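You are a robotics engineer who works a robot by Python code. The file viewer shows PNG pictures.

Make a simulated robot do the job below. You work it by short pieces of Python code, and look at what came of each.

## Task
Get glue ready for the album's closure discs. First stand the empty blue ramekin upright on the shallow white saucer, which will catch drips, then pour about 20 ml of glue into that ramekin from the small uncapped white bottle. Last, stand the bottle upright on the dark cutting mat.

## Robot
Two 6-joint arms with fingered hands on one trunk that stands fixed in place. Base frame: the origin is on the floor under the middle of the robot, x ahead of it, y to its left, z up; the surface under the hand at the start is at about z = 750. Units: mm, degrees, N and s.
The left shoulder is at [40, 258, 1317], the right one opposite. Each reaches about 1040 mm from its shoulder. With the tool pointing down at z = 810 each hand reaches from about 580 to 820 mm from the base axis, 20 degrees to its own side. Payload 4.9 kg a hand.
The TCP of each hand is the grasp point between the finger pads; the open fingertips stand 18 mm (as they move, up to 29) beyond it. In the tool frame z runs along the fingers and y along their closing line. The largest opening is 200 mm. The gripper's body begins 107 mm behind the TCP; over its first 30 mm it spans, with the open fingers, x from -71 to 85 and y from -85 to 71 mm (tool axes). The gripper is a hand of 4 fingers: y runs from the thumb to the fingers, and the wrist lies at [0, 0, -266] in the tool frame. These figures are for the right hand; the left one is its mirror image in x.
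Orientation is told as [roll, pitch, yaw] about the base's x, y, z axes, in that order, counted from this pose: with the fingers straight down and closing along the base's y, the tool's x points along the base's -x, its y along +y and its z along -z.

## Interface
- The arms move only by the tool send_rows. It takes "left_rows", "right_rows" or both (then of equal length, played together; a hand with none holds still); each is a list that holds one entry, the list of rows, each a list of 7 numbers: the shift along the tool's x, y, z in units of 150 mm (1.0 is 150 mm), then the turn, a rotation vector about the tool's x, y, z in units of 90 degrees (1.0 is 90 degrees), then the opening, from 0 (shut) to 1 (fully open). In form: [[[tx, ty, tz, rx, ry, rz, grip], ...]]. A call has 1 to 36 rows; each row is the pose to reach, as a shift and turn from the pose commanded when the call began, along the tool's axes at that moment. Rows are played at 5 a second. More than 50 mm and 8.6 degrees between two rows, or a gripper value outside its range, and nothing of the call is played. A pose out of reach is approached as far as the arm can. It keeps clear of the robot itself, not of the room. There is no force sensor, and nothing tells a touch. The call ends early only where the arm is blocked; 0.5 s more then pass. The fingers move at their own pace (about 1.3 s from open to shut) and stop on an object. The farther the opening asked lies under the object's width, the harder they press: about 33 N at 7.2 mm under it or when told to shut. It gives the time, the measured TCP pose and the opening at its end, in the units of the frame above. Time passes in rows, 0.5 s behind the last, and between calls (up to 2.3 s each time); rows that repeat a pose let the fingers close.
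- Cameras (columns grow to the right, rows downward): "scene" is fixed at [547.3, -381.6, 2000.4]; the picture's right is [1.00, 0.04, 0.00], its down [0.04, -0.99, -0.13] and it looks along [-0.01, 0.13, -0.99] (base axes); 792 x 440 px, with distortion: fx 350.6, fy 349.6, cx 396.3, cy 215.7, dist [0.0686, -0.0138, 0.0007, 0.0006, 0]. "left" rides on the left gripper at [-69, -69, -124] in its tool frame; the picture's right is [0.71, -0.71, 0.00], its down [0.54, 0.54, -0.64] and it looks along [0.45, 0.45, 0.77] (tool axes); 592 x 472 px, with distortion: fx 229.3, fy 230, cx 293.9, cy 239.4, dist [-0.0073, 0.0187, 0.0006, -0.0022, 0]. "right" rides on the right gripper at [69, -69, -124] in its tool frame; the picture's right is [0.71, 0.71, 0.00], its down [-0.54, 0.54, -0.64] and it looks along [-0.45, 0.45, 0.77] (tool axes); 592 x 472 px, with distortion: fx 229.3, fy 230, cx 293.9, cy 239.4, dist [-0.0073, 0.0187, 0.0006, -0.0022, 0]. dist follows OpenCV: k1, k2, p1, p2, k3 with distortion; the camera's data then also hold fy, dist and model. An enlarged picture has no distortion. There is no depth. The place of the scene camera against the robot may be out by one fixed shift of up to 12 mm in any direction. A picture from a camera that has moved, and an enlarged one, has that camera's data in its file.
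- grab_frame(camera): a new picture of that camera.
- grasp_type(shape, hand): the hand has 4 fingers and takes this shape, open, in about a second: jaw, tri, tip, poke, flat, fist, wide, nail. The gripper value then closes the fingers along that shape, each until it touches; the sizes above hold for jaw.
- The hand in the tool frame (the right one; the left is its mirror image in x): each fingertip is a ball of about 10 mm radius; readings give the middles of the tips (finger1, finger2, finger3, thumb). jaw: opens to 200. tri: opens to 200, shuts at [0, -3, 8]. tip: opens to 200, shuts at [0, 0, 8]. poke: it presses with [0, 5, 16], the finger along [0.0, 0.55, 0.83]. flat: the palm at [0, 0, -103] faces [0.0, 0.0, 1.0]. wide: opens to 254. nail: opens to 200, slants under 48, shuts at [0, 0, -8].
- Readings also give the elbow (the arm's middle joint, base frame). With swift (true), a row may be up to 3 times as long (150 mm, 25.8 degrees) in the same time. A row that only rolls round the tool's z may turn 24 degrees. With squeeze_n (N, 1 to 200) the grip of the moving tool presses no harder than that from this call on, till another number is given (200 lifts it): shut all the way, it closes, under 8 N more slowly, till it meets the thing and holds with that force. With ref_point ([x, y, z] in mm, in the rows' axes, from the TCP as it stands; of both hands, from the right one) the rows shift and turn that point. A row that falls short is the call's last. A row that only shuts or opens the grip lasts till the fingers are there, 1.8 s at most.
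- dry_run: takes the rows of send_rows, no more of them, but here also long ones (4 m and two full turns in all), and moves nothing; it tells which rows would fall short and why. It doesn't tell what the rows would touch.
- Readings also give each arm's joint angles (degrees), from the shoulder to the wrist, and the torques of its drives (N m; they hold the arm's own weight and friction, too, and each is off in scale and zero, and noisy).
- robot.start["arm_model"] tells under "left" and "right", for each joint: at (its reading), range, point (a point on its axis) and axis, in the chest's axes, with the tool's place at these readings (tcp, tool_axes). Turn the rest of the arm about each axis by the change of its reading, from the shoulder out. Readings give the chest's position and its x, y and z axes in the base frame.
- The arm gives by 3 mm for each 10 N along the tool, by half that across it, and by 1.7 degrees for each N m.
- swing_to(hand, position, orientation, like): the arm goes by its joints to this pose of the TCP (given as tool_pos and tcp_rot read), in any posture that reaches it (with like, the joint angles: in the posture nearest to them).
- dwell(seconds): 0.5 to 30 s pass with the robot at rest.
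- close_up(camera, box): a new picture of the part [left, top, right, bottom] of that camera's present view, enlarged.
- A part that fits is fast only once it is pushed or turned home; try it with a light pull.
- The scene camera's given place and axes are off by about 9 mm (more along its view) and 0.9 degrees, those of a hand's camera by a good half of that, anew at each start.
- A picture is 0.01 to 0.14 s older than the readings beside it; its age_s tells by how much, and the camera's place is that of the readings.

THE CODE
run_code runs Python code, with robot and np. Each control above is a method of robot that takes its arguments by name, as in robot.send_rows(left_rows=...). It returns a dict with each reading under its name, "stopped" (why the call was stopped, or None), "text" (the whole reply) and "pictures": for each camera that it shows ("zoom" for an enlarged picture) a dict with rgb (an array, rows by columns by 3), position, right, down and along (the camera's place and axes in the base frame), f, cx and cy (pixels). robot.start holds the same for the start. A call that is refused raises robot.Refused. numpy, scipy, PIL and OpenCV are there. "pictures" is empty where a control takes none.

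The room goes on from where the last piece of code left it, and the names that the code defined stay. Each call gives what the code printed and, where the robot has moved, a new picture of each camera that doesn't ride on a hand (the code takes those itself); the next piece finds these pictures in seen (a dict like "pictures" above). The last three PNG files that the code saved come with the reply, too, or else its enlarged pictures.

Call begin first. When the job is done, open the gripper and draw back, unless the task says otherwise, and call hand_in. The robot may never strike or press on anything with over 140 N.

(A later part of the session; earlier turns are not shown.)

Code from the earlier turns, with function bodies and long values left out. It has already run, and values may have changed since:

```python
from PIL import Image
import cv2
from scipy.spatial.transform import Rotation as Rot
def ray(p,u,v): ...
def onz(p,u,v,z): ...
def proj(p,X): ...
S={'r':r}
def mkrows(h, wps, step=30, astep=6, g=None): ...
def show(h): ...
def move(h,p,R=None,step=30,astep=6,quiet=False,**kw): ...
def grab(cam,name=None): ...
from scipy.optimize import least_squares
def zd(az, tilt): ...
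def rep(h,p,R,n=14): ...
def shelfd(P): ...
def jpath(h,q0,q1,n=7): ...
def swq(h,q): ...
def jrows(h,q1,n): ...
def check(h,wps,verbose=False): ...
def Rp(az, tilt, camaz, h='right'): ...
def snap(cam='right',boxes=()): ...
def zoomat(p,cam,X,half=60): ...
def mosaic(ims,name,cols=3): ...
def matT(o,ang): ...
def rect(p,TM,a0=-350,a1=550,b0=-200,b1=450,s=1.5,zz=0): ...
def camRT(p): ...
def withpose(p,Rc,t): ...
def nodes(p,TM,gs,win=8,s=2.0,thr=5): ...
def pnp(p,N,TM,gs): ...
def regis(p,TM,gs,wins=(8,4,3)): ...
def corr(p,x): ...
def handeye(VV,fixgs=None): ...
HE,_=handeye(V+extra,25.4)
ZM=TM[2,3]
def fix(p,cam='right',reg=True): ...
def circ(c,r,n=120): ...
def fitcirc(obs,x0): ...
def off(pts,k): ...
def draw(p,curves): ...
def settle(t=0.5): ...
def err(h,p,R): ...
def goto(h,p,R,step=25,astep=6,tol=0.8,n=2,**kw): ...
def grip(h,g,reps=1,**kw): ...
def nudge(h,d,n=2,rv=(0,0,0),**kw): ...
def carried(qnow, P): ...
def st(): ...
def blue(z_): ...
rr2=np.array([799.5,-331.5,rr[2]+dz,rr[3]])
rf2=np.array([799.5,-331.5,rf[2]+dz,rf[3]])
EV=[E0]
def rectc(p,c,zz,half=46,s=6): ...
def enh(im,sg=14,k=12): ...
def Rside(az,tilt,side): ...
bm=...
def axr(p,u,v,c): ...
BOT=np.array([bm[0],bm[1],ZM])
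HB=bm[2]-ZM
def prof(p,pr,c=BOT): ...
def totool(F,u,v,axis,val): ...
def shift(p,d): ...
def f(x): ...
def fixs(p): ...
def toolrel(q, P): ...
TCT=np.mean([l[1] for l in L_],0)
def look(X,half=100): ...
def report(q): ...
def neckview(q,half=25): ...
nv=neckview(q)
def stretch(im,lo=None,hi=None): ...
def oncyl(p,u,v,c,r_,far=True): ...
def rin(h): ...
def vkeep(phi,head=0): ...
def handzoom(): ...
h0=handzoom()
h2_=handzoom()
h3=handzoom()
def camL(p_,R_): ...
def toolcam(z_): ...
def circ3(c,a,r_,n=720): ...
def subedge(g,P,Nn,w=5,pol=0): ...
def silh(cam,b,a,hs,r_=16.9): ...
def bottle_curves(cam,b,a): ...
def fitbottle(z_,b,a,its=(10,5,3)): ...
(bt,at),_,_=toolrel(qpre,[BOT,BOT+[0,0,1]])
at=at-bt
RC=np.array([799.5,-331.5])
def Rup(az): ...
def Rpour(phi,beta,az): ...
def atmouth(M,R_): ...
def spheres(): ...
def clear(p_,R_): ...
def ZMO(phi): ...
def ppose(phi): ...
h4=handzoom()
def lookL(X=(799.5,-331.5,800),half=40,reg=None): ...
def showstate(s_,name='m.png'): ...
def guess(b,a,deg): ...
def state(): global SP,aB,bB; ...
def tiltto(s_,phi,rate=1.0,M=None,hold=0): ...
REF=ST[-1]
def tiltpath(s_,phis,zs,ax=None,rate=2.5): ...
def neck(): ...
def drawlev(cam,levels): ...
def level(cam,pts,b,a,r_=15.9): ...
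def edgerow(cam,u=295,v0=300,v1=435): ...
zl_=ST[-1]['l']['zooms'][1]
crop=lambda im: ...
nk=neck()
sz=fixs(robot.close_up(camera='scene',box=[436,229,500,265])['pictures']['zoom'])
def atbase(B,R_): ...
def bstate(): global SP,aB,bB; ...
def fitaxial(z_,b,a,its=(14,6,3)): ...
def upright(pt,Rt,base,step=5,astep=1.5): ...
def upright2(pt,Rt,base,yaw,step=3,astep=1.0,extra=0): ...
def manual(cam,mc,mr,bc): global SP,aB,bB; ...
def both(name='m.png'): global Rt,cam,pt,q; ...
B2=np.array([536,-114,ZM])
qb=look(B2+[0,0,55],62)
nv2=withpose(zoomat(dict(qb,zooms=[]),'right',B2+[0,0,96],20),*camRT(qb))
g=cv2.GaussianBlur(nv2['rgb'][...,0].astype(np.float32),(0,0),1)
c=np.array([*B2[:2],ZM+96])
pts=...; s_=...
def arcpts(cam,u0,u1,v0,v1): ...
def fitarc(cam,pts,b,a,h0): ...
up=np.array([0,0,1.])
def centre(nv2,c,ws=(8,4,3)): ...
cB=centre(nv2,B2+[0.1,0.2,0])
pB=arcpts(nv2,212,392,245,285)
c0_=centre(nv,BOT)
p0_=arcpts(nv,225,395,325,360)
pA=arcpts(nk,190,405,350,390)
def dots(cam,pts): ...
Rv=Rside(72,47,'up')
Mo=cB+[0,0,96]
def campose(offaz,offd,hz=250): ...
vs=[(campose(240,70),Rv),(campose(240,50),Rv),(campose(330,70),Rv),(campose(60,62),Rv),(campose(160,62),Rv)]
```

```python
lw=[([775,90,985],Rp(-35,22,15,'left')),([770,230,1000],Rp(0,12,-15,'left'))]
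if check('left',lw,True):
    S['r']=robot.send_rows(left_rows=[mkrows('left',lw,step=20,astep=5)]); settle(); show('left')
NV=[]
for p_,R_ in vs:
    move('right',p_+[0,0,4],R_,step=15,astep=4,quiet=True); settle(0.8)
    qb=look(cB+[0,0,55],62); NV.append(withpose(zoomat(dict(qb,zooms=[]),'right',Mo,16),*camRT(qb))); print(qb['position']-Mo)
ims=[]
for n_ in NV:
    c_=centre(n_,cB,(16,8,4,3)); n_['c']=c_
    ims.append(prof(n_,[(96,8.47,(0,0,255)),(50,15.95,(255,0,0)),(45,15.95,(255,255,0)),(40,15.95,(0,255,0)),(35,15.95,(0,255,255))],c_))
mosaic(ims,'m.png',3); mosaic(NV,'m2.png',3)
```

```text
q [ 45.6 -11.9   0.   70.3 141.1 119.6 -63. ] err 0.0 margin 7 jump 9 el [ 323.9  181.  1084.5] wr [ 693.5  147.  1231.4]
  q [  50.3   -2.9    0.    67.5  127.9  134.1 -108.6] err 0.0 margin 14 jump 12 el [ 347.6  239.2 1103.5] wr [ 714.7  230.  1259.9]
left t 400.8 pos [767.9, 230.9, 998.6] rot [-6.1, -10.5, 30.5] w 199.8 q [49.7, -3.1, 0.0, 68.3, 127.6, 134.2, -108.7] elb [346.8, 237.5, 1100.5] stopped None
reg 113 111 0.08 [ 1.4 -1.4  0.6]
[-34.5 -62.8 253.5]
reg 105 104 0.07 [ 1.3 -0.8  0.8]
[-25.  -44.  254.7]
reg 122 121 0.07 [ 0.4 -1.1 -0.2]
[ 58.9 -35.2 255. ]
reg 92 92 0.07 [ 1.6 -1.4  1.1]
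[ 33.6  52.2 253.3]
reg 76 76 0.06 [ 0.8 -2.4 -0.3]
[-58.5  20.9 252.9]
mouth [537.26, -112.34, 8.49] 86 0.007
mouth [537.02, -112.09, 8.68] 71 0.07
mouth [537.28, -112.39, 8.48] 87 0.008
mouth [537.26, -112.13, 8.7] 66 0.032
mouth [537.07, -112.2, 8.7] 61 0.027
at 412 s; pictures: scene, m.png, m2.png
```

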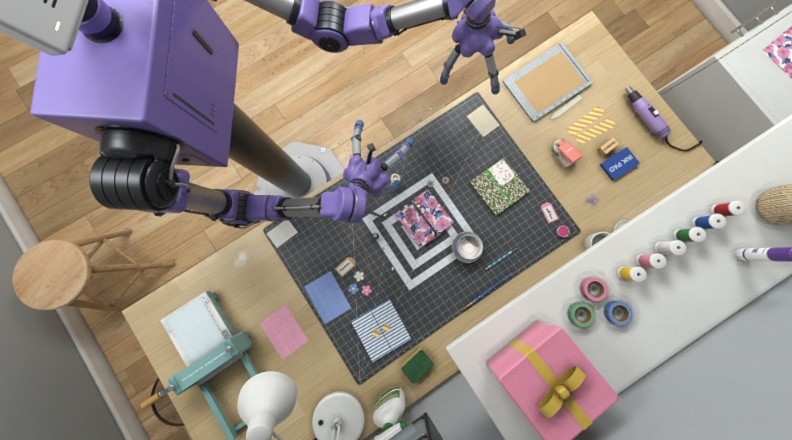

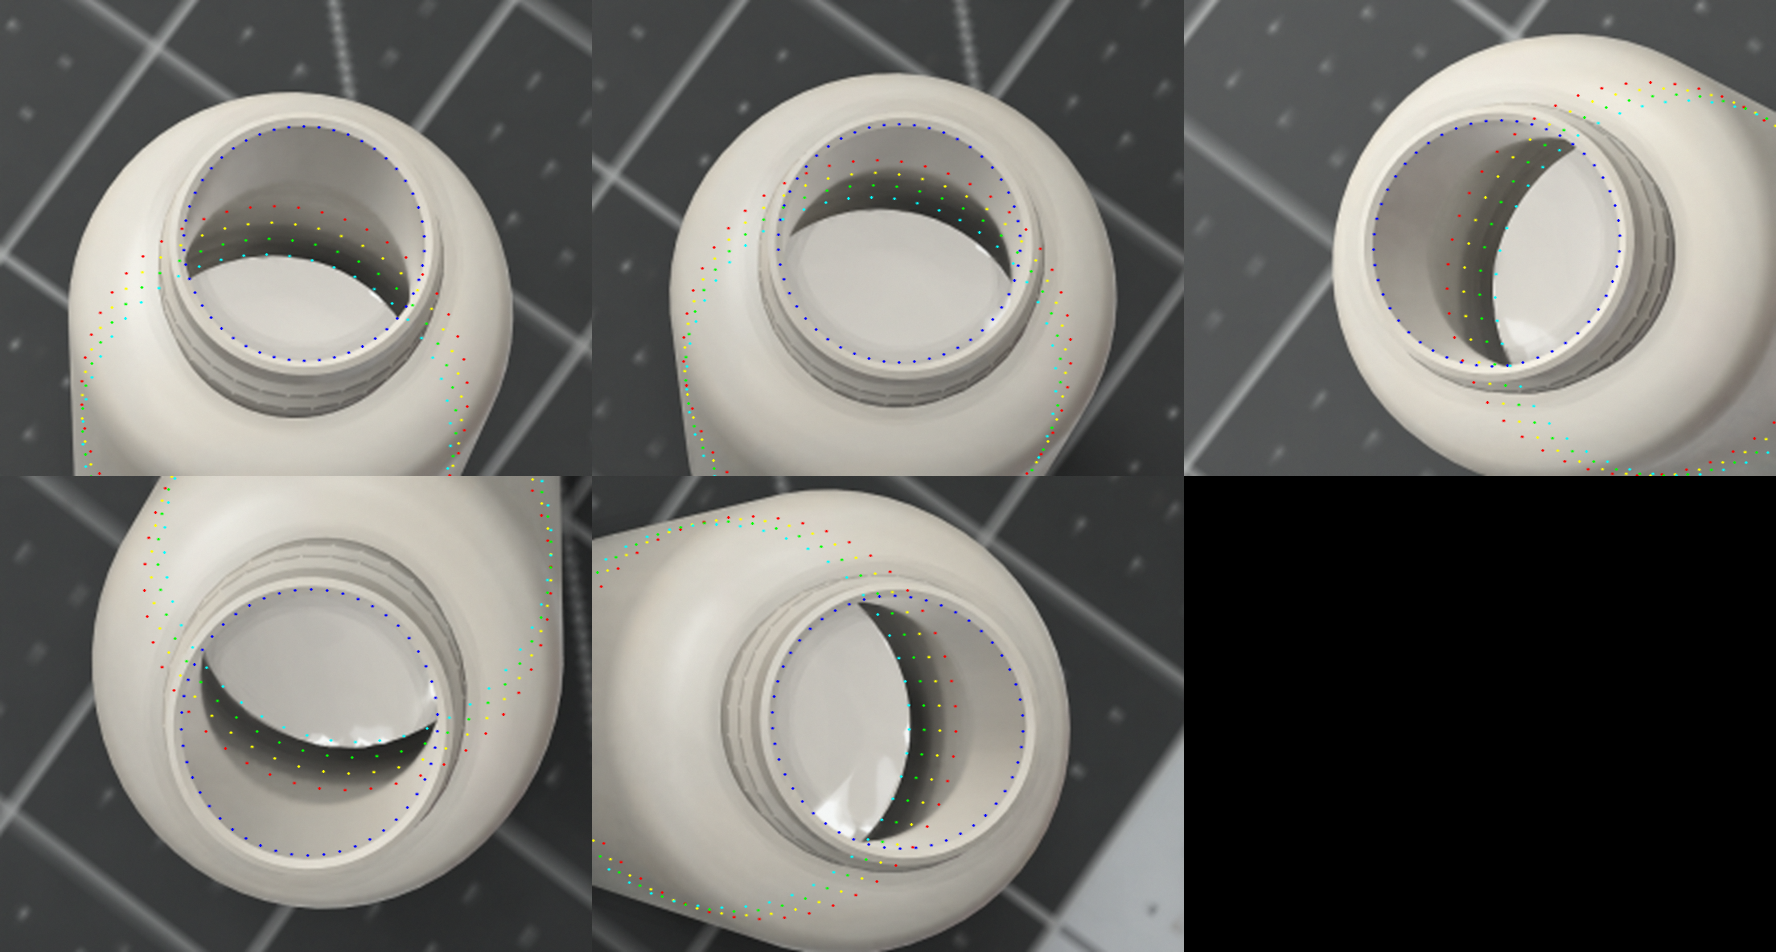

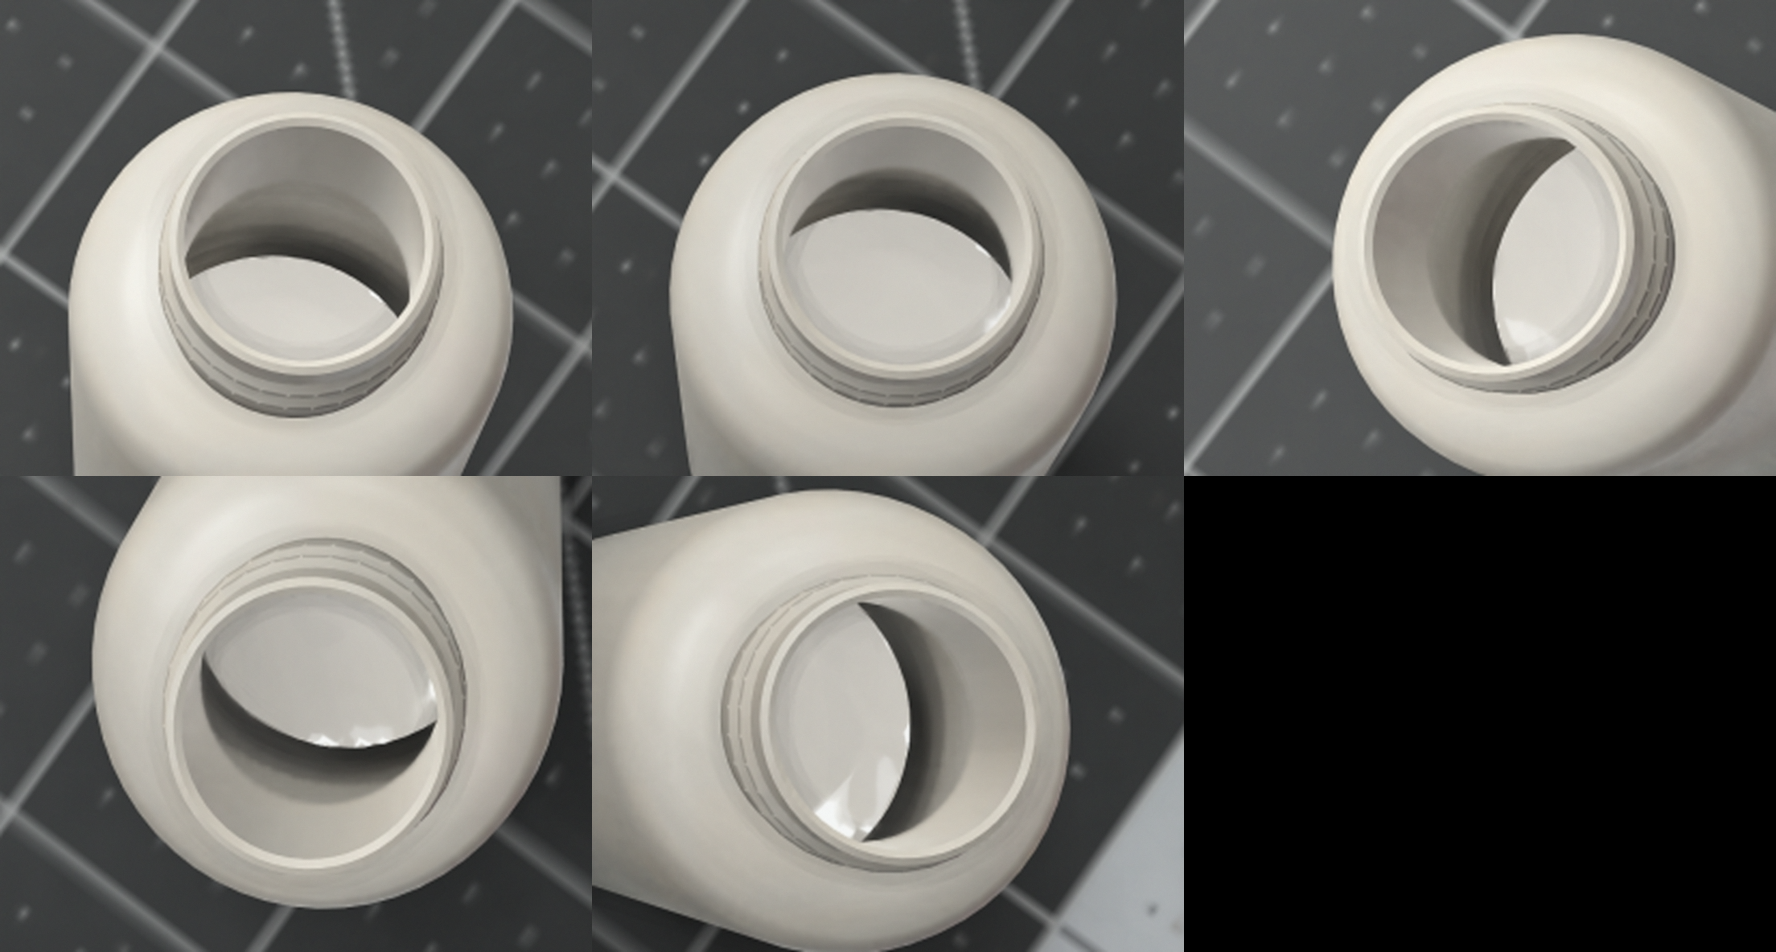

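```python
def liqedge(n_,c_):
    g=cv2.GaussianBlur(n_['rgb'].astype(np.float32).mean(2),(0,0),1.0)
    P=proj(n_,circ([c_[0],c_[1],ZM+96],7.7,90)); m=np.zeros(g.shape,np.uint8); cv2.fillPoly(m,[np.round(P).astype(np.int32)],1)
    gx=np.gradient(g,axis=1); gy=np.gradient(g,axis=0); mag=np.hypot(gx,gy)*m
    e=cv2.Canny(g.astype(np.uint8),60,120)*m; pts=np.argwhere((e>0)&(mag>0.45*mag.max()))[:,::-1].astype(float); return pts[::2]
cB=np.array([537.25,-112.35,ZM])
OB=[(n_,liqedge(n_,cB)) for n_ in NV]+[(nv2,pB)]
for n_,pts in OB: print(len(pts),end=' '); fitarc(n_,pts,cB,up,44)
def f(x,sel):
    return np.array([np.linalg.norm(onz(n_,u,v,ZM+x[0])[:2]-cB[:2]-x[2:4])-x[1] for n_,pts in sel for u,v in pts])
s_=least_squares(f,[45,13,0,0],args=(OB,),loss='soft_l1',f_scale=.1); print('all',np.round(s_.x,2).tolist(),np.median(np.abs(s_.fun)))
ims=[draw({**n_,'rgb':dots(n_,pts)},[(circ([cB[0]+s_.x[2],cB[1]+s_.x[3],ZM+s_.x[0]],s_.x[1],60),(0,0,255))]) for n_,pts in OB]
mosaic(ims,'m.png',3)
crop=lambda h: cv2.resize(h['zooms'][0]['rgb'][30:230,190:390],None,fx=2.9,fy=2.9,interpolation=cv2.INTER_CUBIC)
mosaic([crop(h0),crop(h3),crop(h4)],'m2.png',3)
```

```text
119 level 44.8 r 13.16 side 0.12 med 0.031
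151 level 44.4 r 13.14 side 0.13 med 0.028
138 level 45.5 r 13.20 side -0.50 med 0.031
107 level 49.0 r 12.77 side -0.08 med 0.033
151 level 45.7 r 13.18 side 0.30 med 0.032
59 level 43.9 r 13.34 side 0.07 med 0.013
all [45.49, 13.26, -0.13, -0.34] 0.048532306883869225
at 412 s; pictures: m.png, m2.png
```

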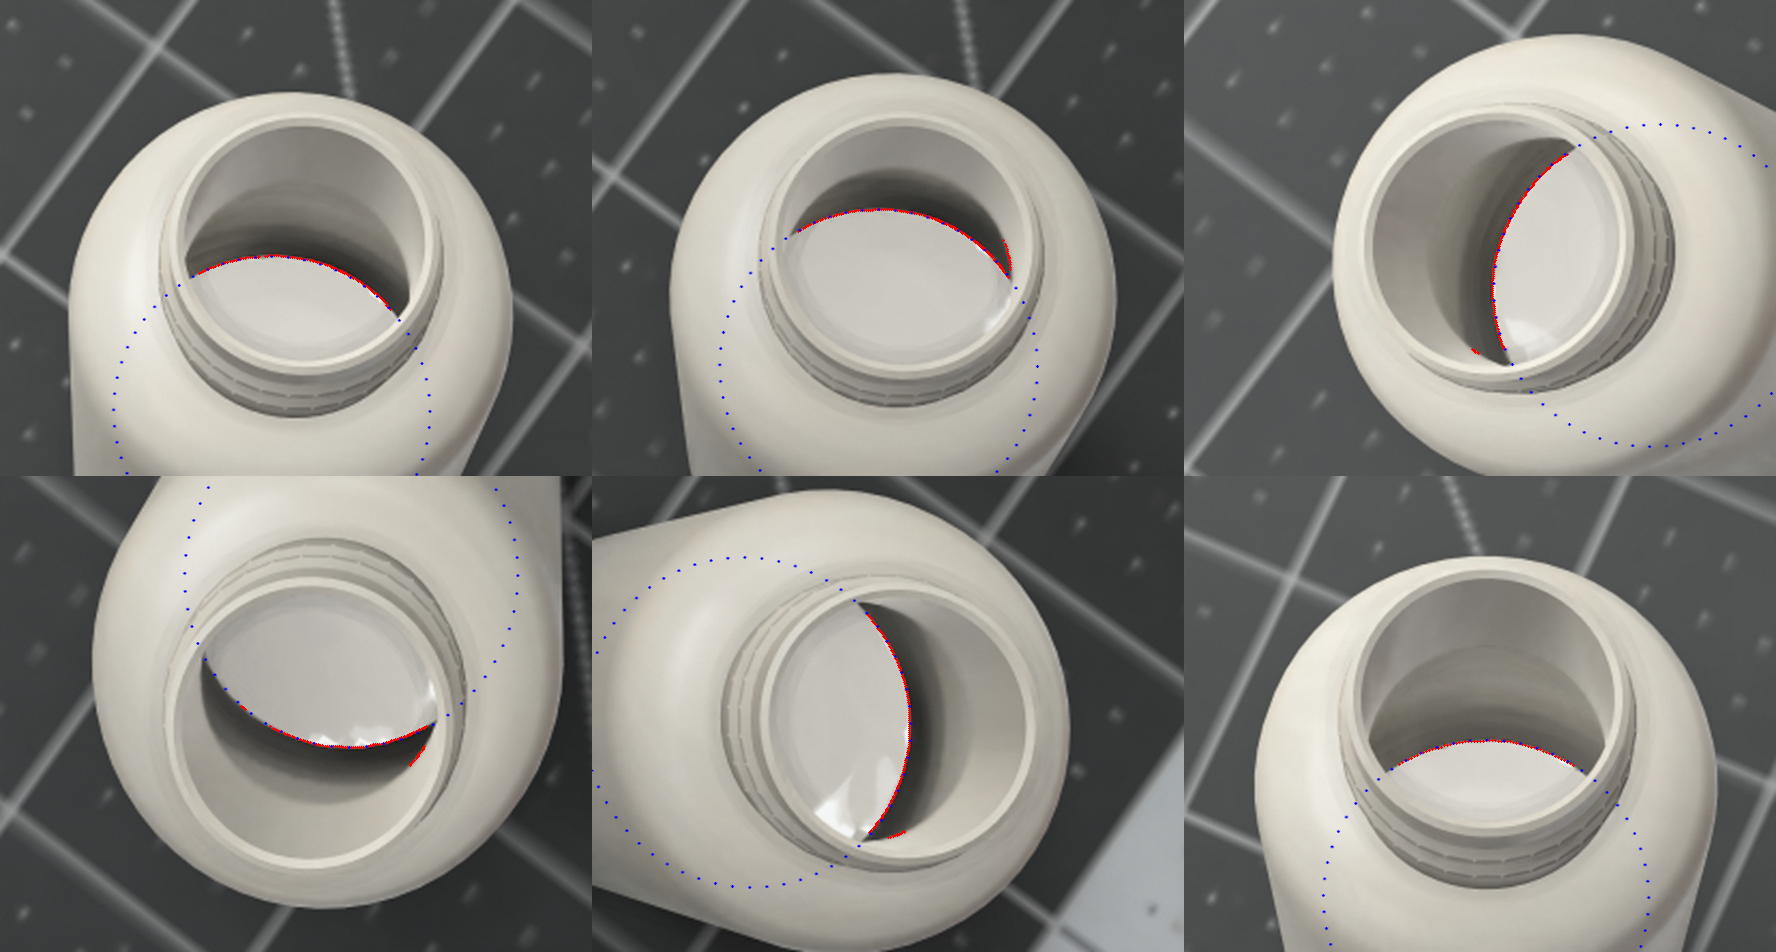

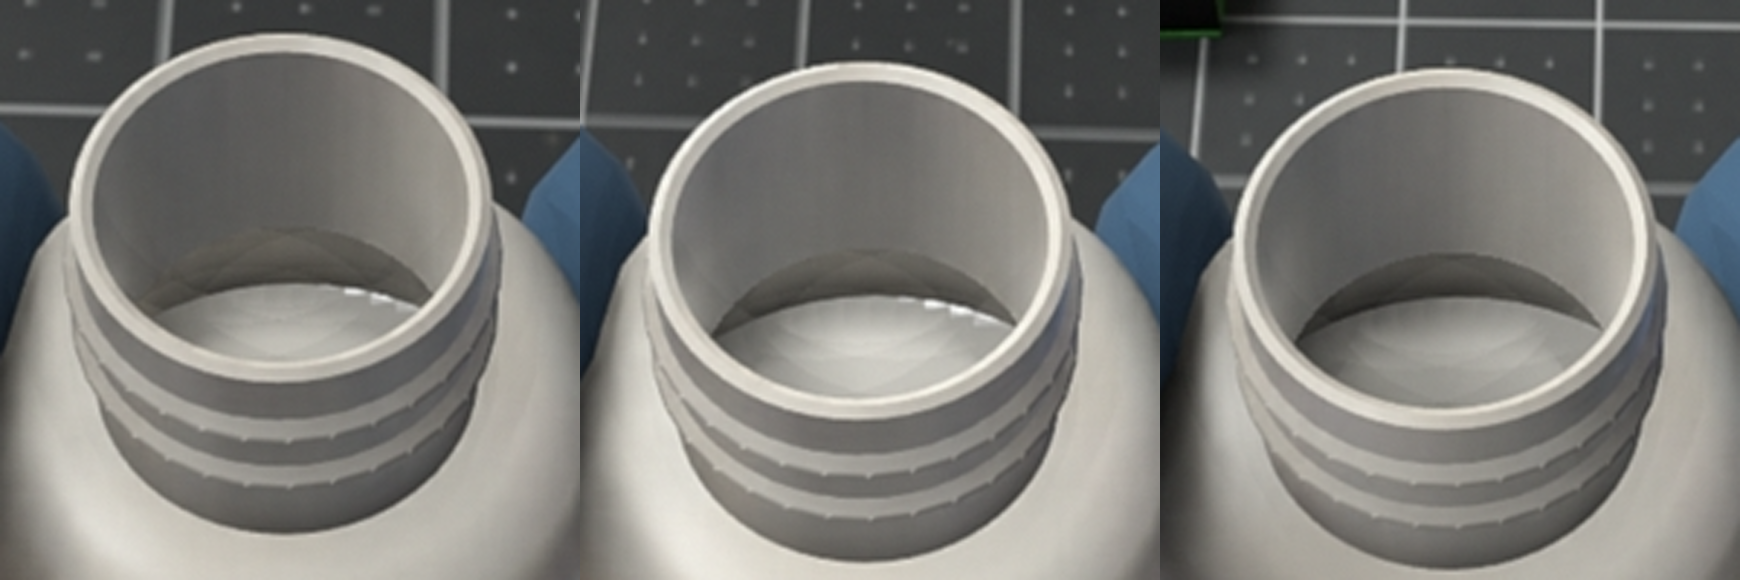

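```python
for h,g_ in [(h0,64.7),(h2_,64),(h3,63.5),(h4,62.8)]:
    b_,a_=guess(bt,at,67.9-g_); b_,a_=fitbottle(h['zooms'][0],b_,a_,(12,6,3)); cam=toolcam(h['zooms'][0])
    pts=arcpts(cam,252,326,120,142); fitarc(cam,pts,b_,a_,66); print('   at wall',level(cam,[pts[0]],b_,a_,15.95),'neckbottom',level(cam,[(289,117)],b_,a_,8.47))
vs=[([620,-230,960],Rp(35,38,80)),([775,-335,885],Rp(-6,14,100)),([790,-345,885],Rp(-6,14,30)),([775,-335,885],Rp(-6,14,140)),([775,-325,885],Rp(-6,14,215)),([775,-325,885],Rp(-6,14,280))]
print(check('right',vs,True))
```

```text
n [55, 56, 19, 18, 20] med 0.071 base [-32.5  32.8  29.9] mouth [ 28.3 -29.  -11.4] axis-vs-toolz 64.51 side -0.44
level 64.9 r 16.82 side 0.13 med 0.010
   at wall [66.2] neckbottom [79.9]
n [55, 56, 20, 20, 18] med 0.073 base [-32.5  33.   30.3] mouth [ 27.9 -28.6 -11.9] axis-vs-toolz 63.95 side -0.51
level 64.6 r 17.02 side 0.18 med 0.011
   at wall [66.2] neckbottom [80.9]
n [55, 56, 20, 19, 19] med 0.078 base [-32.5  33.1  29.9] mouth [ 27.6 -28.4 -12.8] axis-vs-toolz 63.61 side -0.56
level 66.2 r 16.20 side 0.15 med 0.013
   at wall [66.6] neckbottom [81.9]
n [55, 56, 5, 5, 16] med 0.032 base [-31.2  33.1  29.6] mouth [ 28.  -28.5 -14.2] axis-vs-toolz 62.81 side -0.99
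level 67.5 r 15.30 side -0.27 med 0.006
   at wall [66.5] neckbottom [82.3]
  q [  11.2   15.9    0.   114.2   70.3 -108.8  102.8] err 0.0 margin 23 jump 5 el [ 141.8 -360.4  970.8] wr [ 486.  -323.8 1169.4]
  q [  43.6    6.8    0.    61.3   40.5 -111.    67.6] err 0.0 margin 30 jump 14 el [ 319.4 -302.3 1070.8] wr [ 711.1 -328.3 1142.8]
  q [  46.8    7.4    0.    55.7   39.1 -107.7  135.1] err 0.0 margin 30 jump 8 el [ 332.2 -306.1 1087. ] wr [ 726.1 -338.3 1142.8]
  q [  43.6    6.8    0.    61.3   40.5 -111.    27.6] err 0.0 margin 30 jump 8 el [ 319.4 -302.3 1070.8] wr [ 711.1 -328.3 1142.8]
  q [  43.5    5.8    0.    61.6   39.8 -111.3  -46.8] err 0.0 margin 29 jump 8 el [ 319.3 -296.2 1069.7] wr [ 711.1 -318.3 1142.8]
  q [  43.5    5.9    0.    61.6   39.8 -111.3 -111.8] err 0.0 margin 29 jump 8 el [ 319.3 -296.2 1069.7] wr [ 711.1 -318.3 1142.8]
True
at 412 s; pictures: none, as the robot has not moved
```

```python
PV=[]
for k,(p_,R_) in enumerate(vs):
    move('right',p_,R_,step=20,astep=7,quiet=True); settle(0.8)
    if k in (0,1,2,4,5):
        p=grab('right'); p['zooms']=[]; zoomat(corr(p,HE),'right',np.r_[RC,788],48 if k else 42); PV.append(fix(p)); d=PV[-1]['position']-np.r_[RC,777]; print(d,np.degrees(np.arctan2(d[2],np.hypot(*d[:2]))))
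mosaic([v['zooms'][0] for v in PV],'m.png',3)
```

```text
reg 220 218 0.12 [-0.1 -0.9  0.7]
[-234.7  147.6  325.8] 49.60023893017552
reg 114 112 0.09 [ 0.9  0.3 -0.4]
[-66.5 100.  218.2] 61.16527507789488
reg 151 150 0.17 [ 0.8 -0.4  0.5]
[ 50.2  39.3 249.9] 75.69297382163248
reg 119 119 0.16 [ 0.5 -0.4  0.2]
[-137.   -49.2  208.9] 55.12091014486687
reg 172 167 0.15 [ 1.  -1.   1.1]
[-37.7 -89.1 234.3] 67.55407389770038
at 433 s; pictures: scene, m.png
```

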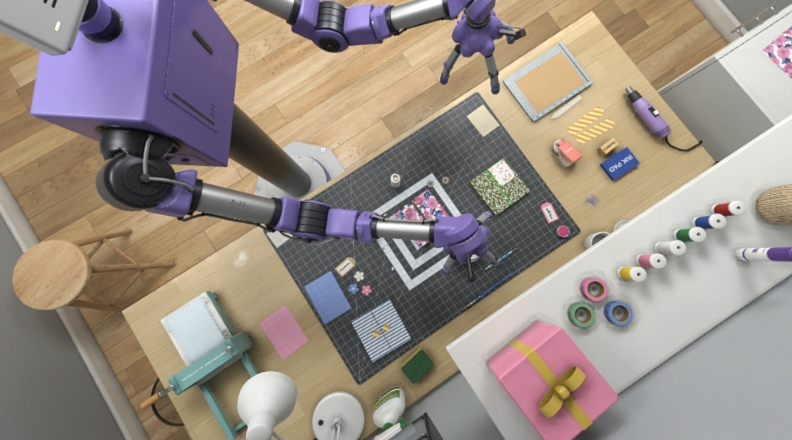

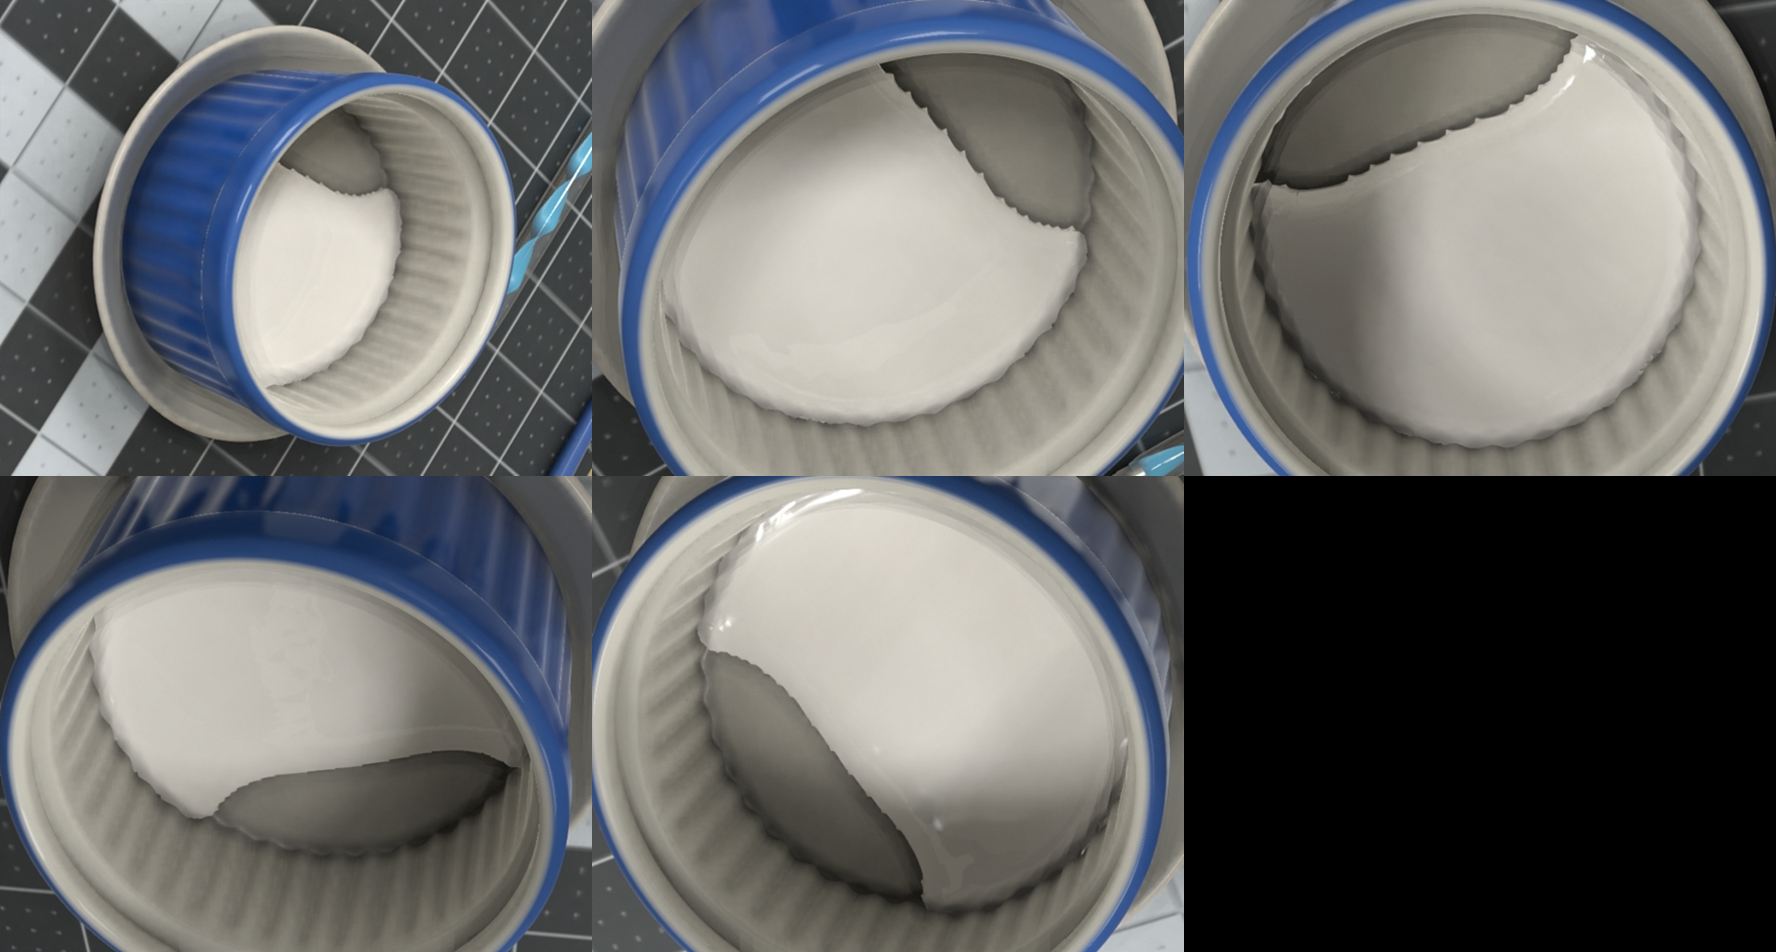

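```python
def unroll(p,r_=38.6,z0=771,z1=789,s=8):
    th=np.radians(np.arange(0,360,0.22)); zz=np.arange(z1,z0,-1/s); T,Z=np.meshgrid(th,zz)
    P=np.stack([RC[0]+r_*np.cos(T),RC[1]+r_*np.sin(T),Z],-1).reshape(-1,3); uv=proj(p,P).astype(np.float32).reshape(*T.shape,2)
    im=cv2.remap(p['rgb'],uv[...,0],uv[...,1],cv2.INTER_CUBIC)
    d=p['position'][:2]-RC; az=np.arctan2(d[1],d[0]); im[:,np.cos(th-az)>-0.25]=0
    for z_ in (777,781,785): im[int((z1-z_)*s),::8]=(255,0,0)
    return im
rowsim=[]
for e_,f_ in [(EV[1]['zooms'][0],PV[1]['zooms'][0]),(EV[0]['zooms'][0],PV[3]['zooms'][0]),(REF['l']['zooms'][1],zl_)]:
    rowsim+= [unroll(e_),unroll(f_)]
rowsim+=[unroll(PV[0]['zooms'][0])]
Image.fromarray(np.vstack(rowsim)).save('m.png')
# rim fit with tilt
def rimpts(p):
    im=p['rgb'].astype(np.float32); g=cv2.GaussianBlur(im[...,2]-im[...,0],(0,0),1); P=proj(p,circ(rr2,rr2[3],90)); Nn=P-P.mean(0); Nn/=np.linalg.norm(Nn,axis=1)[:,None]
    ok=(P[:,0]>12)&(P[:,0]<580)&(P[:,1]>12)&(P[:,1]<464); return subedge(g,P[ok],Nn[ok],8,1)
RO=[(v['zooms'][0],rimpts(v['zooms'][0])) for v in EV+PV]
def f(x):
    n_=np.array([x[4]/57.3,x[5]/57.3,1]); out=[]
    for p,pts in RO:
        for u,v in pts:
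            o,d=ray(p,u,v); P=o+d*((x[:3]-o)@n_)/(d@n_); out.append(np.linalg.norm(P-x[:3])-x[3])
    return np.array(out)
s_=least_squares(f,[*rr2,0,0],loss='soft_l1',f_scale=.2); print('rim',np.round(s_.x,2).tolist(),np.median(np.abs(s_.fun)))
mosaic([rectc(PV[k]['zooms'][0],rf2,779,46,6) for k in range(5)]+[rectc(sz,rf2,779,46,6)],'m2.png',3)
```

```text
rim [799.25, -331.9, 816.28, 42.63, -0.39, -0.69] 0.2897731672699777
at 433 s; pictures: m.png, m2.png
```

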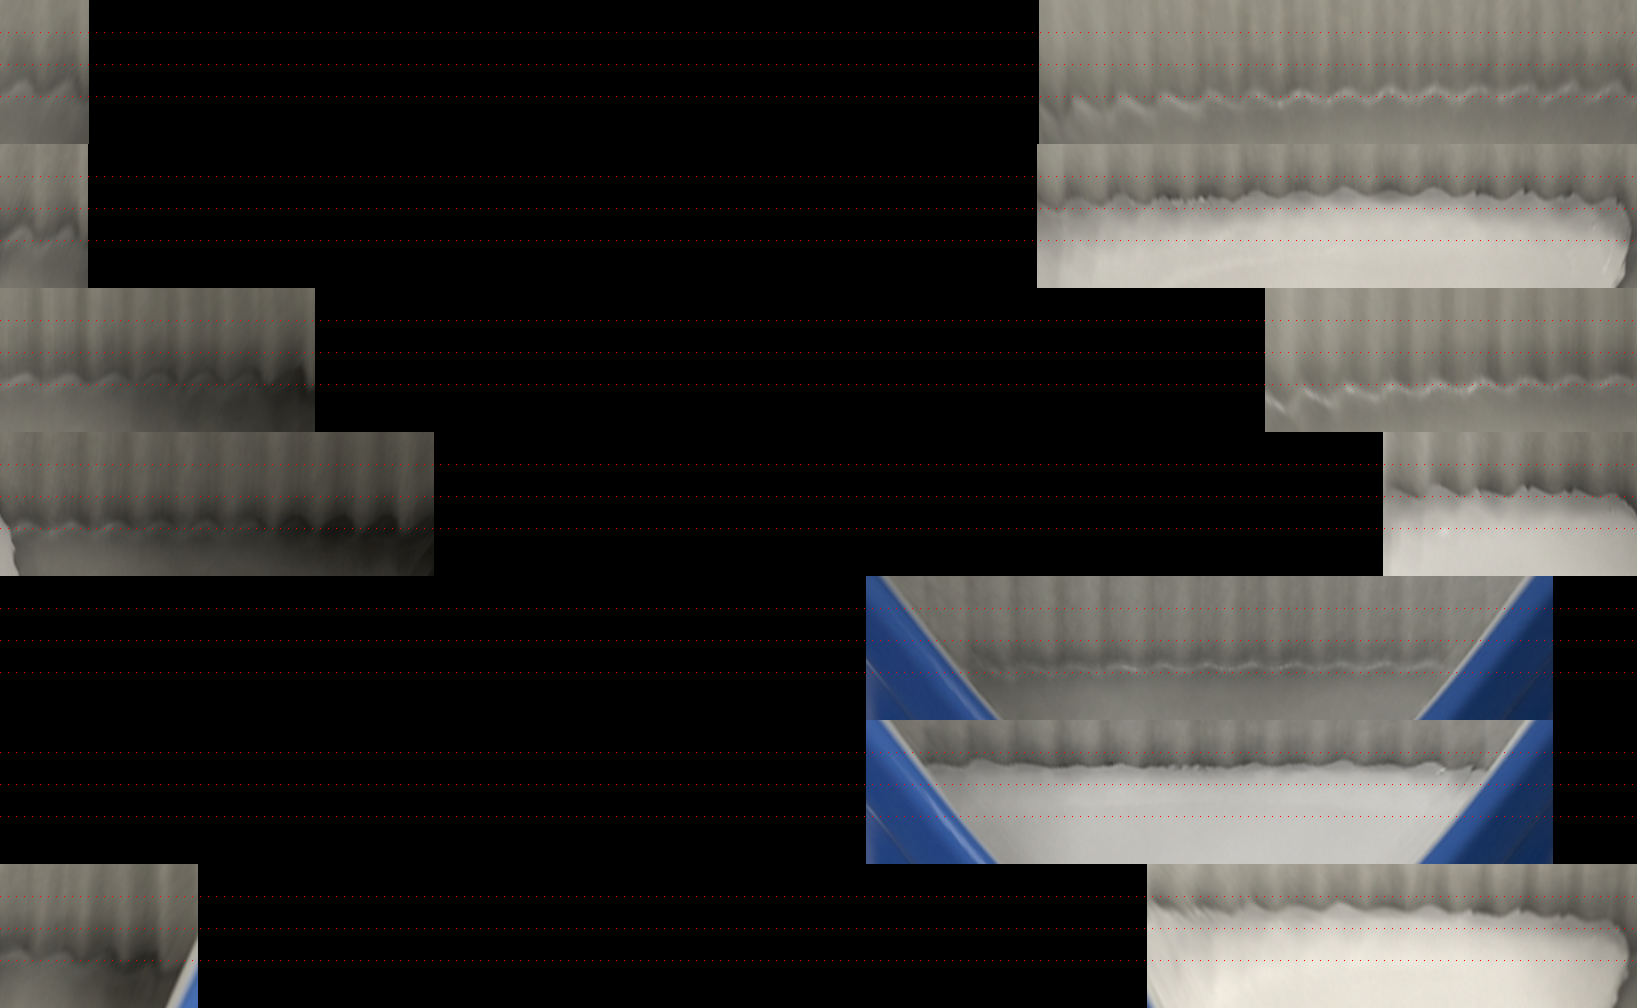

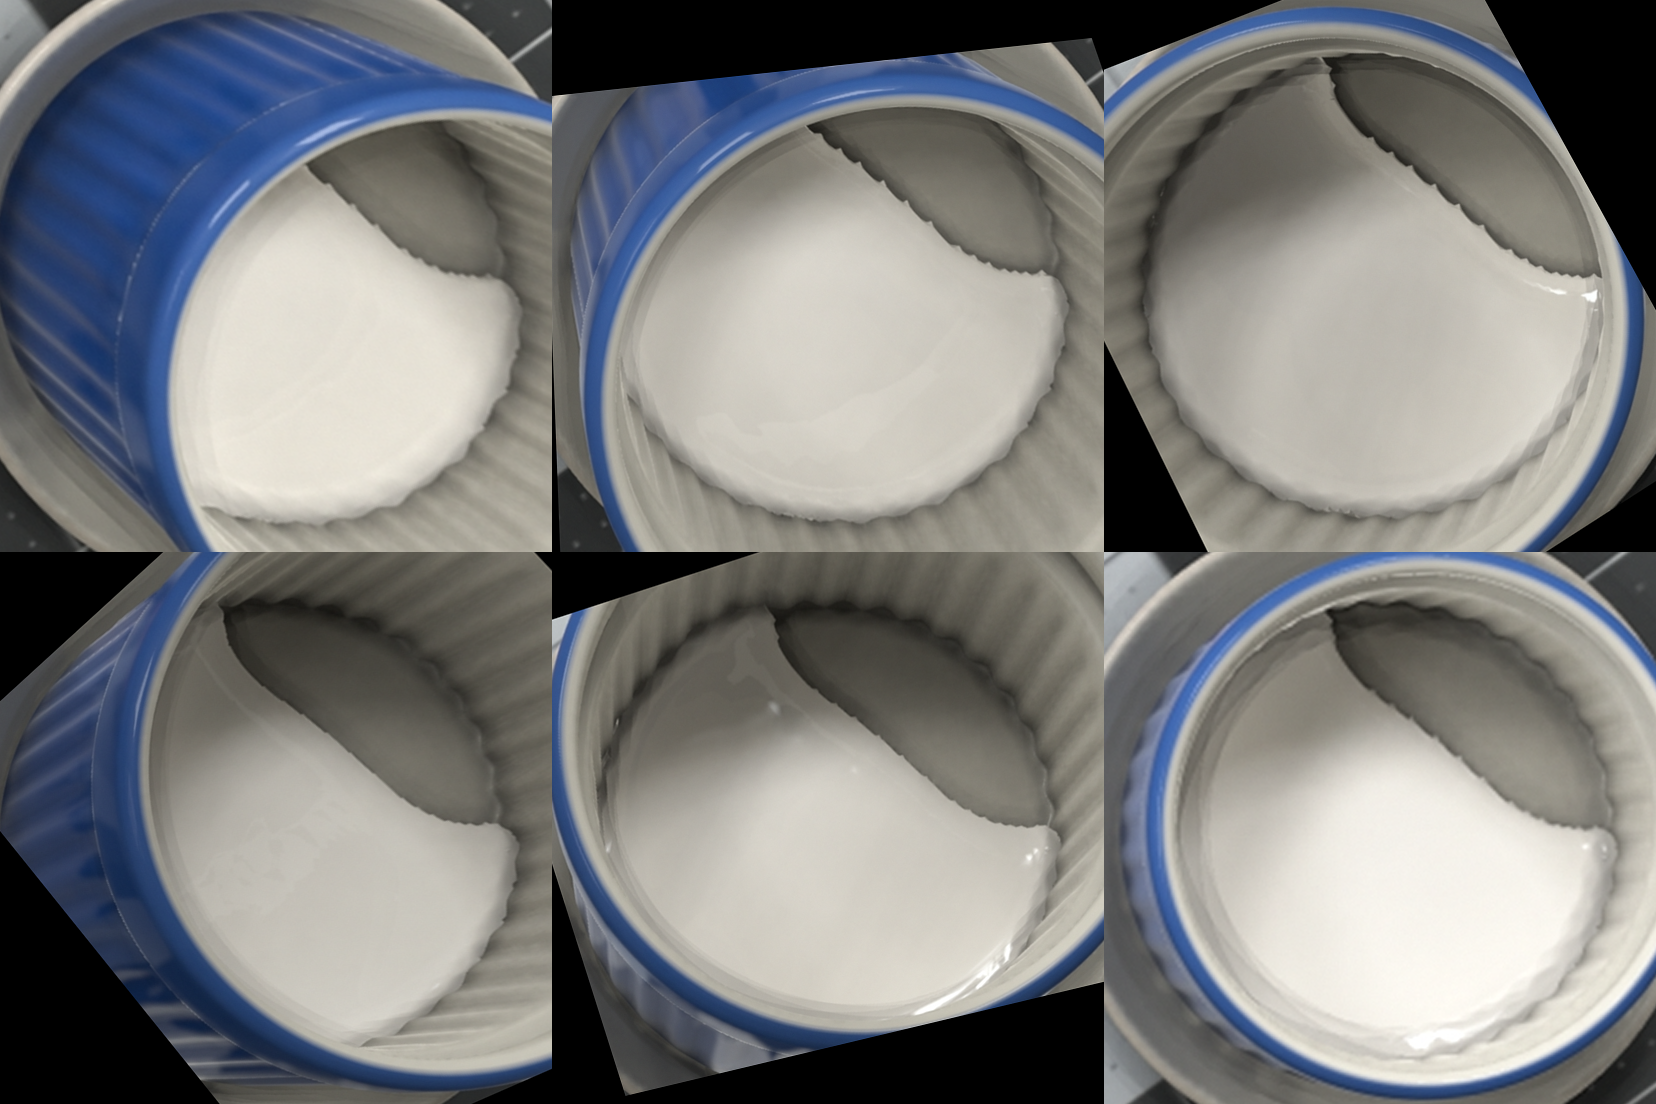

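```python
BOT=cB.copy()
move('right',[740,-300,920],Rp(0,22,215),step=20,astep=7,quiet=True); settle()
grip('right',0.37,squeeze_n=4)
Rb=Rside(34,72,'up'); Pb=BOT+[0,0,54]-8*Rb[:,2]; pre=Pb-55*Rb[:,2]+[0,0,10]
vs=[([700,-280,930],Rp(0,30,140)),([610,-210,940],Rp(25,45,70)),([490,-160,905],Rside(36,62,'up')),(pre,Rb)]
ok=check('right',vs+[(Pb,Rb),(Pb+[0,0,70],Rb)],True)
t_=robot.dry_run(right_rows=[mkrows('right',vs+[(Pb,Rb),(Pb+[0,0,70],Rb)],1e9,1e9)])['text']; print(t_[:200])
if ok and t_.startswith('every'):
    for p_,R_ in vs[:3]: move('right',p_,R_,step=20,astep=6,quiet=True); settle()
    goto('right',pre,Rb,step=10,n=1)
def report(q):
    _,pt,Rt=toolrel(q,BOT); c=pt+8*Rt[:,2]; d=c-BOT
    print('tips centre: fwd %.1f left %.1f h %.1f'%(d@zd(34,90),d@zd(124,90),d[2]),'rot err',np.degrees(Rot.from_matrix(Rb@Rt.T).as_rotvec())); return pt,Rt
q=look(BOT+[0,0,55]); pt,Rt=report(q)
pr=[(1,16.5,(255,0,0)),(75,16.9,(255,0,0)),(HB,bm[3],(0,0,255))]
mosaic([q,prof(q['zooms'][0],pr,BOT)],'m.png',2)
```

```text
grip 74.2 [[46.1, -0.3, 8.1], [0.3, 46.0, 7.3], [-47.2, -0.6, 8.0], [-0.3, -45.3, 7.6]]
  q [  21.9    3.7    0.    99.1   39.6 -110.9   31.6] err 0.0 margin 27 jump 9 el [ 209.4 -282.   983.2] wr [ 567.2 -280.  1160.1]
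  q [  1.7   8.9   0.  119.9  52.7 -93.7 100.9] err 0.0 margin 24 jump 9 el [  84.  -315.7  948.9] wr [ 439.7 -289.4 1127.9]
  q [-26.5  15.8   0.  129.4  60.7 -54.6 113.7] err 0.0 margin 15 jump 9 el [ -91.  -360.   980.6] wr [ 300.2 -297.9 1029.7]
  q [-29.9   7.3   0.  115.9  79.1 -38.5  75.9] err 0.0 margin 21 jump 21 el [-115.9 -305.6  979.2] wr [ 278.1 -287.2  918.1]
  q [-22.4  -0.    0.  107.3  76.6 -41.4  72.8] err 0.0 margin 23 jump 4 el [ -71.9 -257.9  959. ] wr [ 321.5 -257.9  891.1]
  q [-23.3  -0.    0.  118.1  67.2 -47.2  88.2] err 0.0 margin 23 jump 8 el [ -77.7 -257.9  960.8] wr [ 321.5 -257.9  961.1]
right hand would fall short: row 3 (row 3: the arm would meet the robot's body; short by 95.0 mm and 229.0 degrees; another posture of the arm reaches the last pose)
right fingertips at the last pose,
reg 93 92 0.2 [ 0.4 -0.6  0.6]
tips centre: fwd 66.0 left -270.9 h 160.5 rot err [-108.8  -56.2  120.5]
at 440 s; pictures: scene, m.png
```

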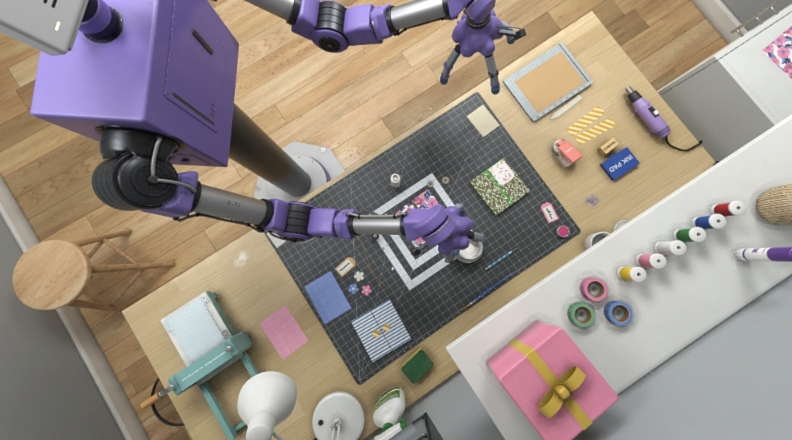

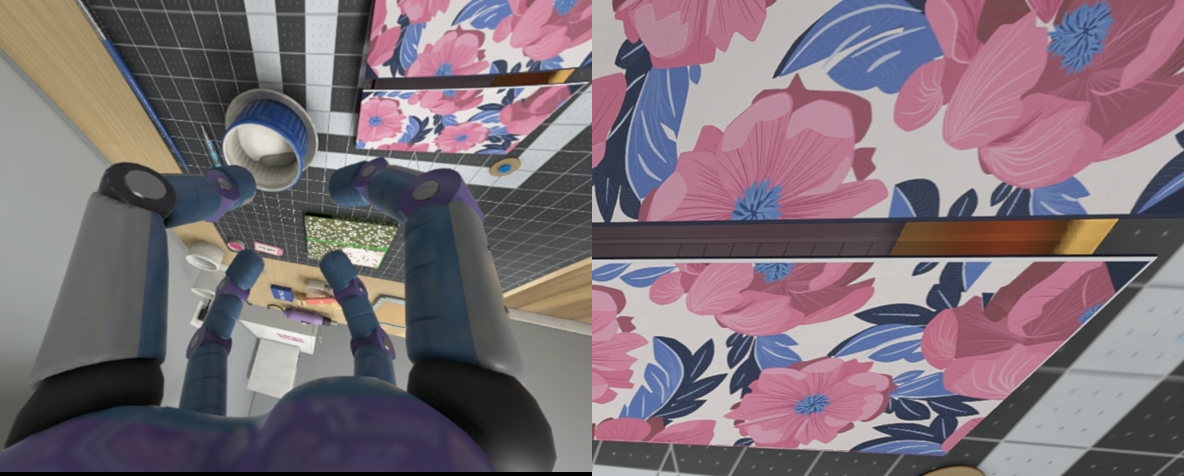

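```python
def safe(h,p_,R_,step=20,astep=6):
    rows=mkrows(h,[(p_,R_)],step,astep); assert len(rows)<=36
    t_=robot.dry_run(**{h+'_rows':[rows]})['text']
    if not t_.startswith('every'): raise RuntimeError(t_[:300])
    S['r']=robot.send_rows(**{h+'_rows':[rows]}); settle(); show(h)
for p_,R_ in vs[:3]: safe('right',p_,R_)
safe('right',pre,Rb,8,2)
q=look(BOT+[0,0,55]); pt,Rt=report(q)
mosaic([q,prof(q['zooms'][0],pr,BOT)],'m.png',2)
```

```text
right t 443.2 pos [699.8, -281.0, 928.8] rot [29.7, -2.8, -85.9] w 74.2 q [21.9, 3.6, 0.0, 98.9, 39.3, -110.8, 31.5] elb [209.2, -279.9, 984.6] stopped None
right t 446.9 pos [608.2, -209.1, 941.2] rot [-0.5, 45.2, -155.0] w 74.2 q [1.6, 9.2, 0.0, 120.1, 53.2, -93.5, 101.0] elb [80.7, -317.3, 949.3] stopped None
right t 449.4 pos [490.8, -160.8, 902.6] rot [-52.7, 38.6, 151.1] w 74.2 q [-26.3, 15.6, 0.0, 128.9, 60.6, -54.7, 113.5] elb [-88.4, -360.1, 979.8] stopped None
right t 452.1 pos [488.7, -144.8, 836.1] rot [-65.6, 42.2, 141.1] w 74.2 q [-29.6, 7.4, 0.0, 115.8, 79.5, -38.7, 76.0] elb [-113.9, -305.2, 978.7] stopped None
reg 140 139 0.21 [ 0.5 -1.2 -1.3]
tips centre: fwd -50.9 left -0.8 h 81.7 rot err [-0.3  0.  -0.1]
at 452 s; pictures: scene, m.png
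```

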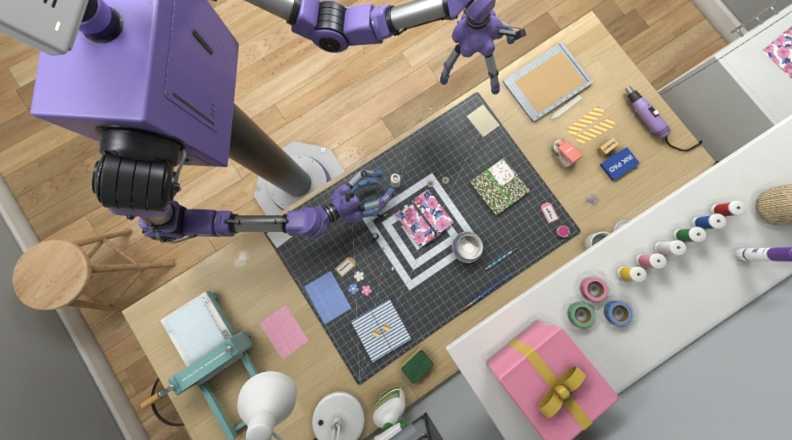

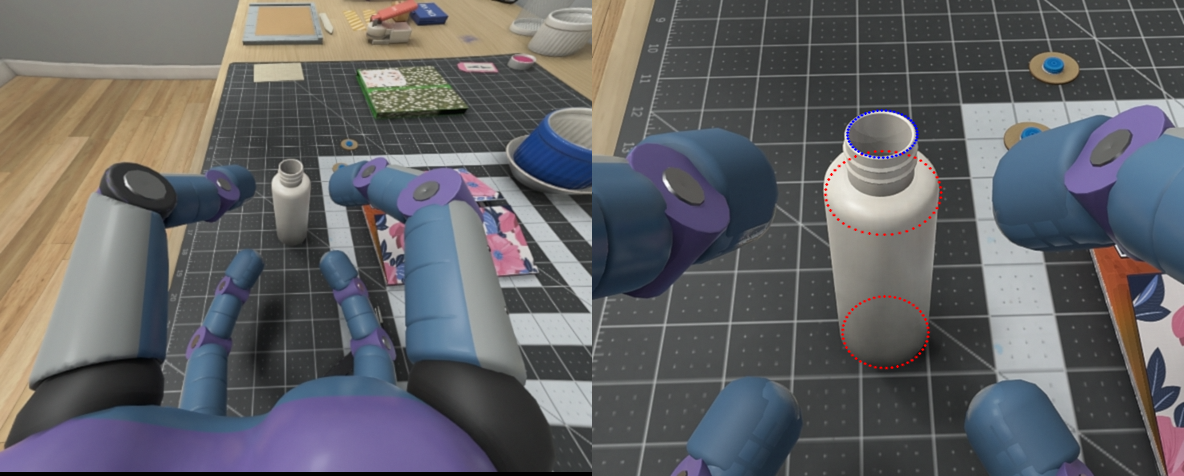

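```python
nudge('right',Pb+[0,0,8]-18*Rb[:,2]-pt,n=6); q=look(BOT+[0,0,55]); pt,Rt=report(q)
nudge('right',Pb+[0,0,6]-pt,n=4); q=look(BOT+[0,0,55]); pt,Rt=report(q)
nudge('right',Pb+[0,0,0.3]-pt,n=3); q=look(BOT+[0,0,55]); pt,Rt=report(q); print(S['r']['right_joint torques'],S['r']['right_fingertips'])
mosaic([q,prof(q['zooms'][0],pr,BOT)],'m.png',2)
```

```text
right t 454.2 pos [516.8, -125.5, 825.3] rot [-65.6, 42.2, 141.1] w 74.2 q [-24.9, 2.0, 0.0, 111.1, 76.8, -41.4, 75.1] elb [-88.2, -270.6, 962.4] stopped None
reg 147 143 0.24 [-0.5 -0.4  0.7]
tips centre: fwd -16.4 left 0.7 h 68.9 rot err [-0.3  0.  -0.1]
right t 455.8 pos [530.7, -116.8, 813.4] rot [-65.6, 42.2, 141.1] w 74.2 q [-22.5, 0.1, 0.0, 108.0, 76.4, -41.8, 73.6] elb [-70.4, -260.5, 959.8] stopped None
reg 135 133 0.19 [ 0.5 -2.1  0.7]
tips centre: fwd -0.1 left 0.1 h 58.5 rot err [-0.3  0.  -0.1]
right t 457.2 pos [529.6, -118.1, 810.1] rot [-65.6, 42.2, 141.1] w 74.2 q [-22.4, 0.2, 0.0, 107.3, 77.2, -41.4, 72.6] elb [-69.8, -259.2, 957.7] stopped None
reg 138 135 0.22 [ 0.6 -1.2  0.5]
tips centre: fwd -0.6 left -0.5 h 54.1 rot err [-0.3  0.  -0.1]
[4.99, -1.33, 0.62, 7.79, 0.92, 0.95, 0.25] [[46.1, -0.3, 8.1], [0.3, 46.0, 7.3], [-47.2, -0.6, 8.0], [-0.3, -45.3, 7.6]]
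at 457 s; pictures: scene, m.png
```

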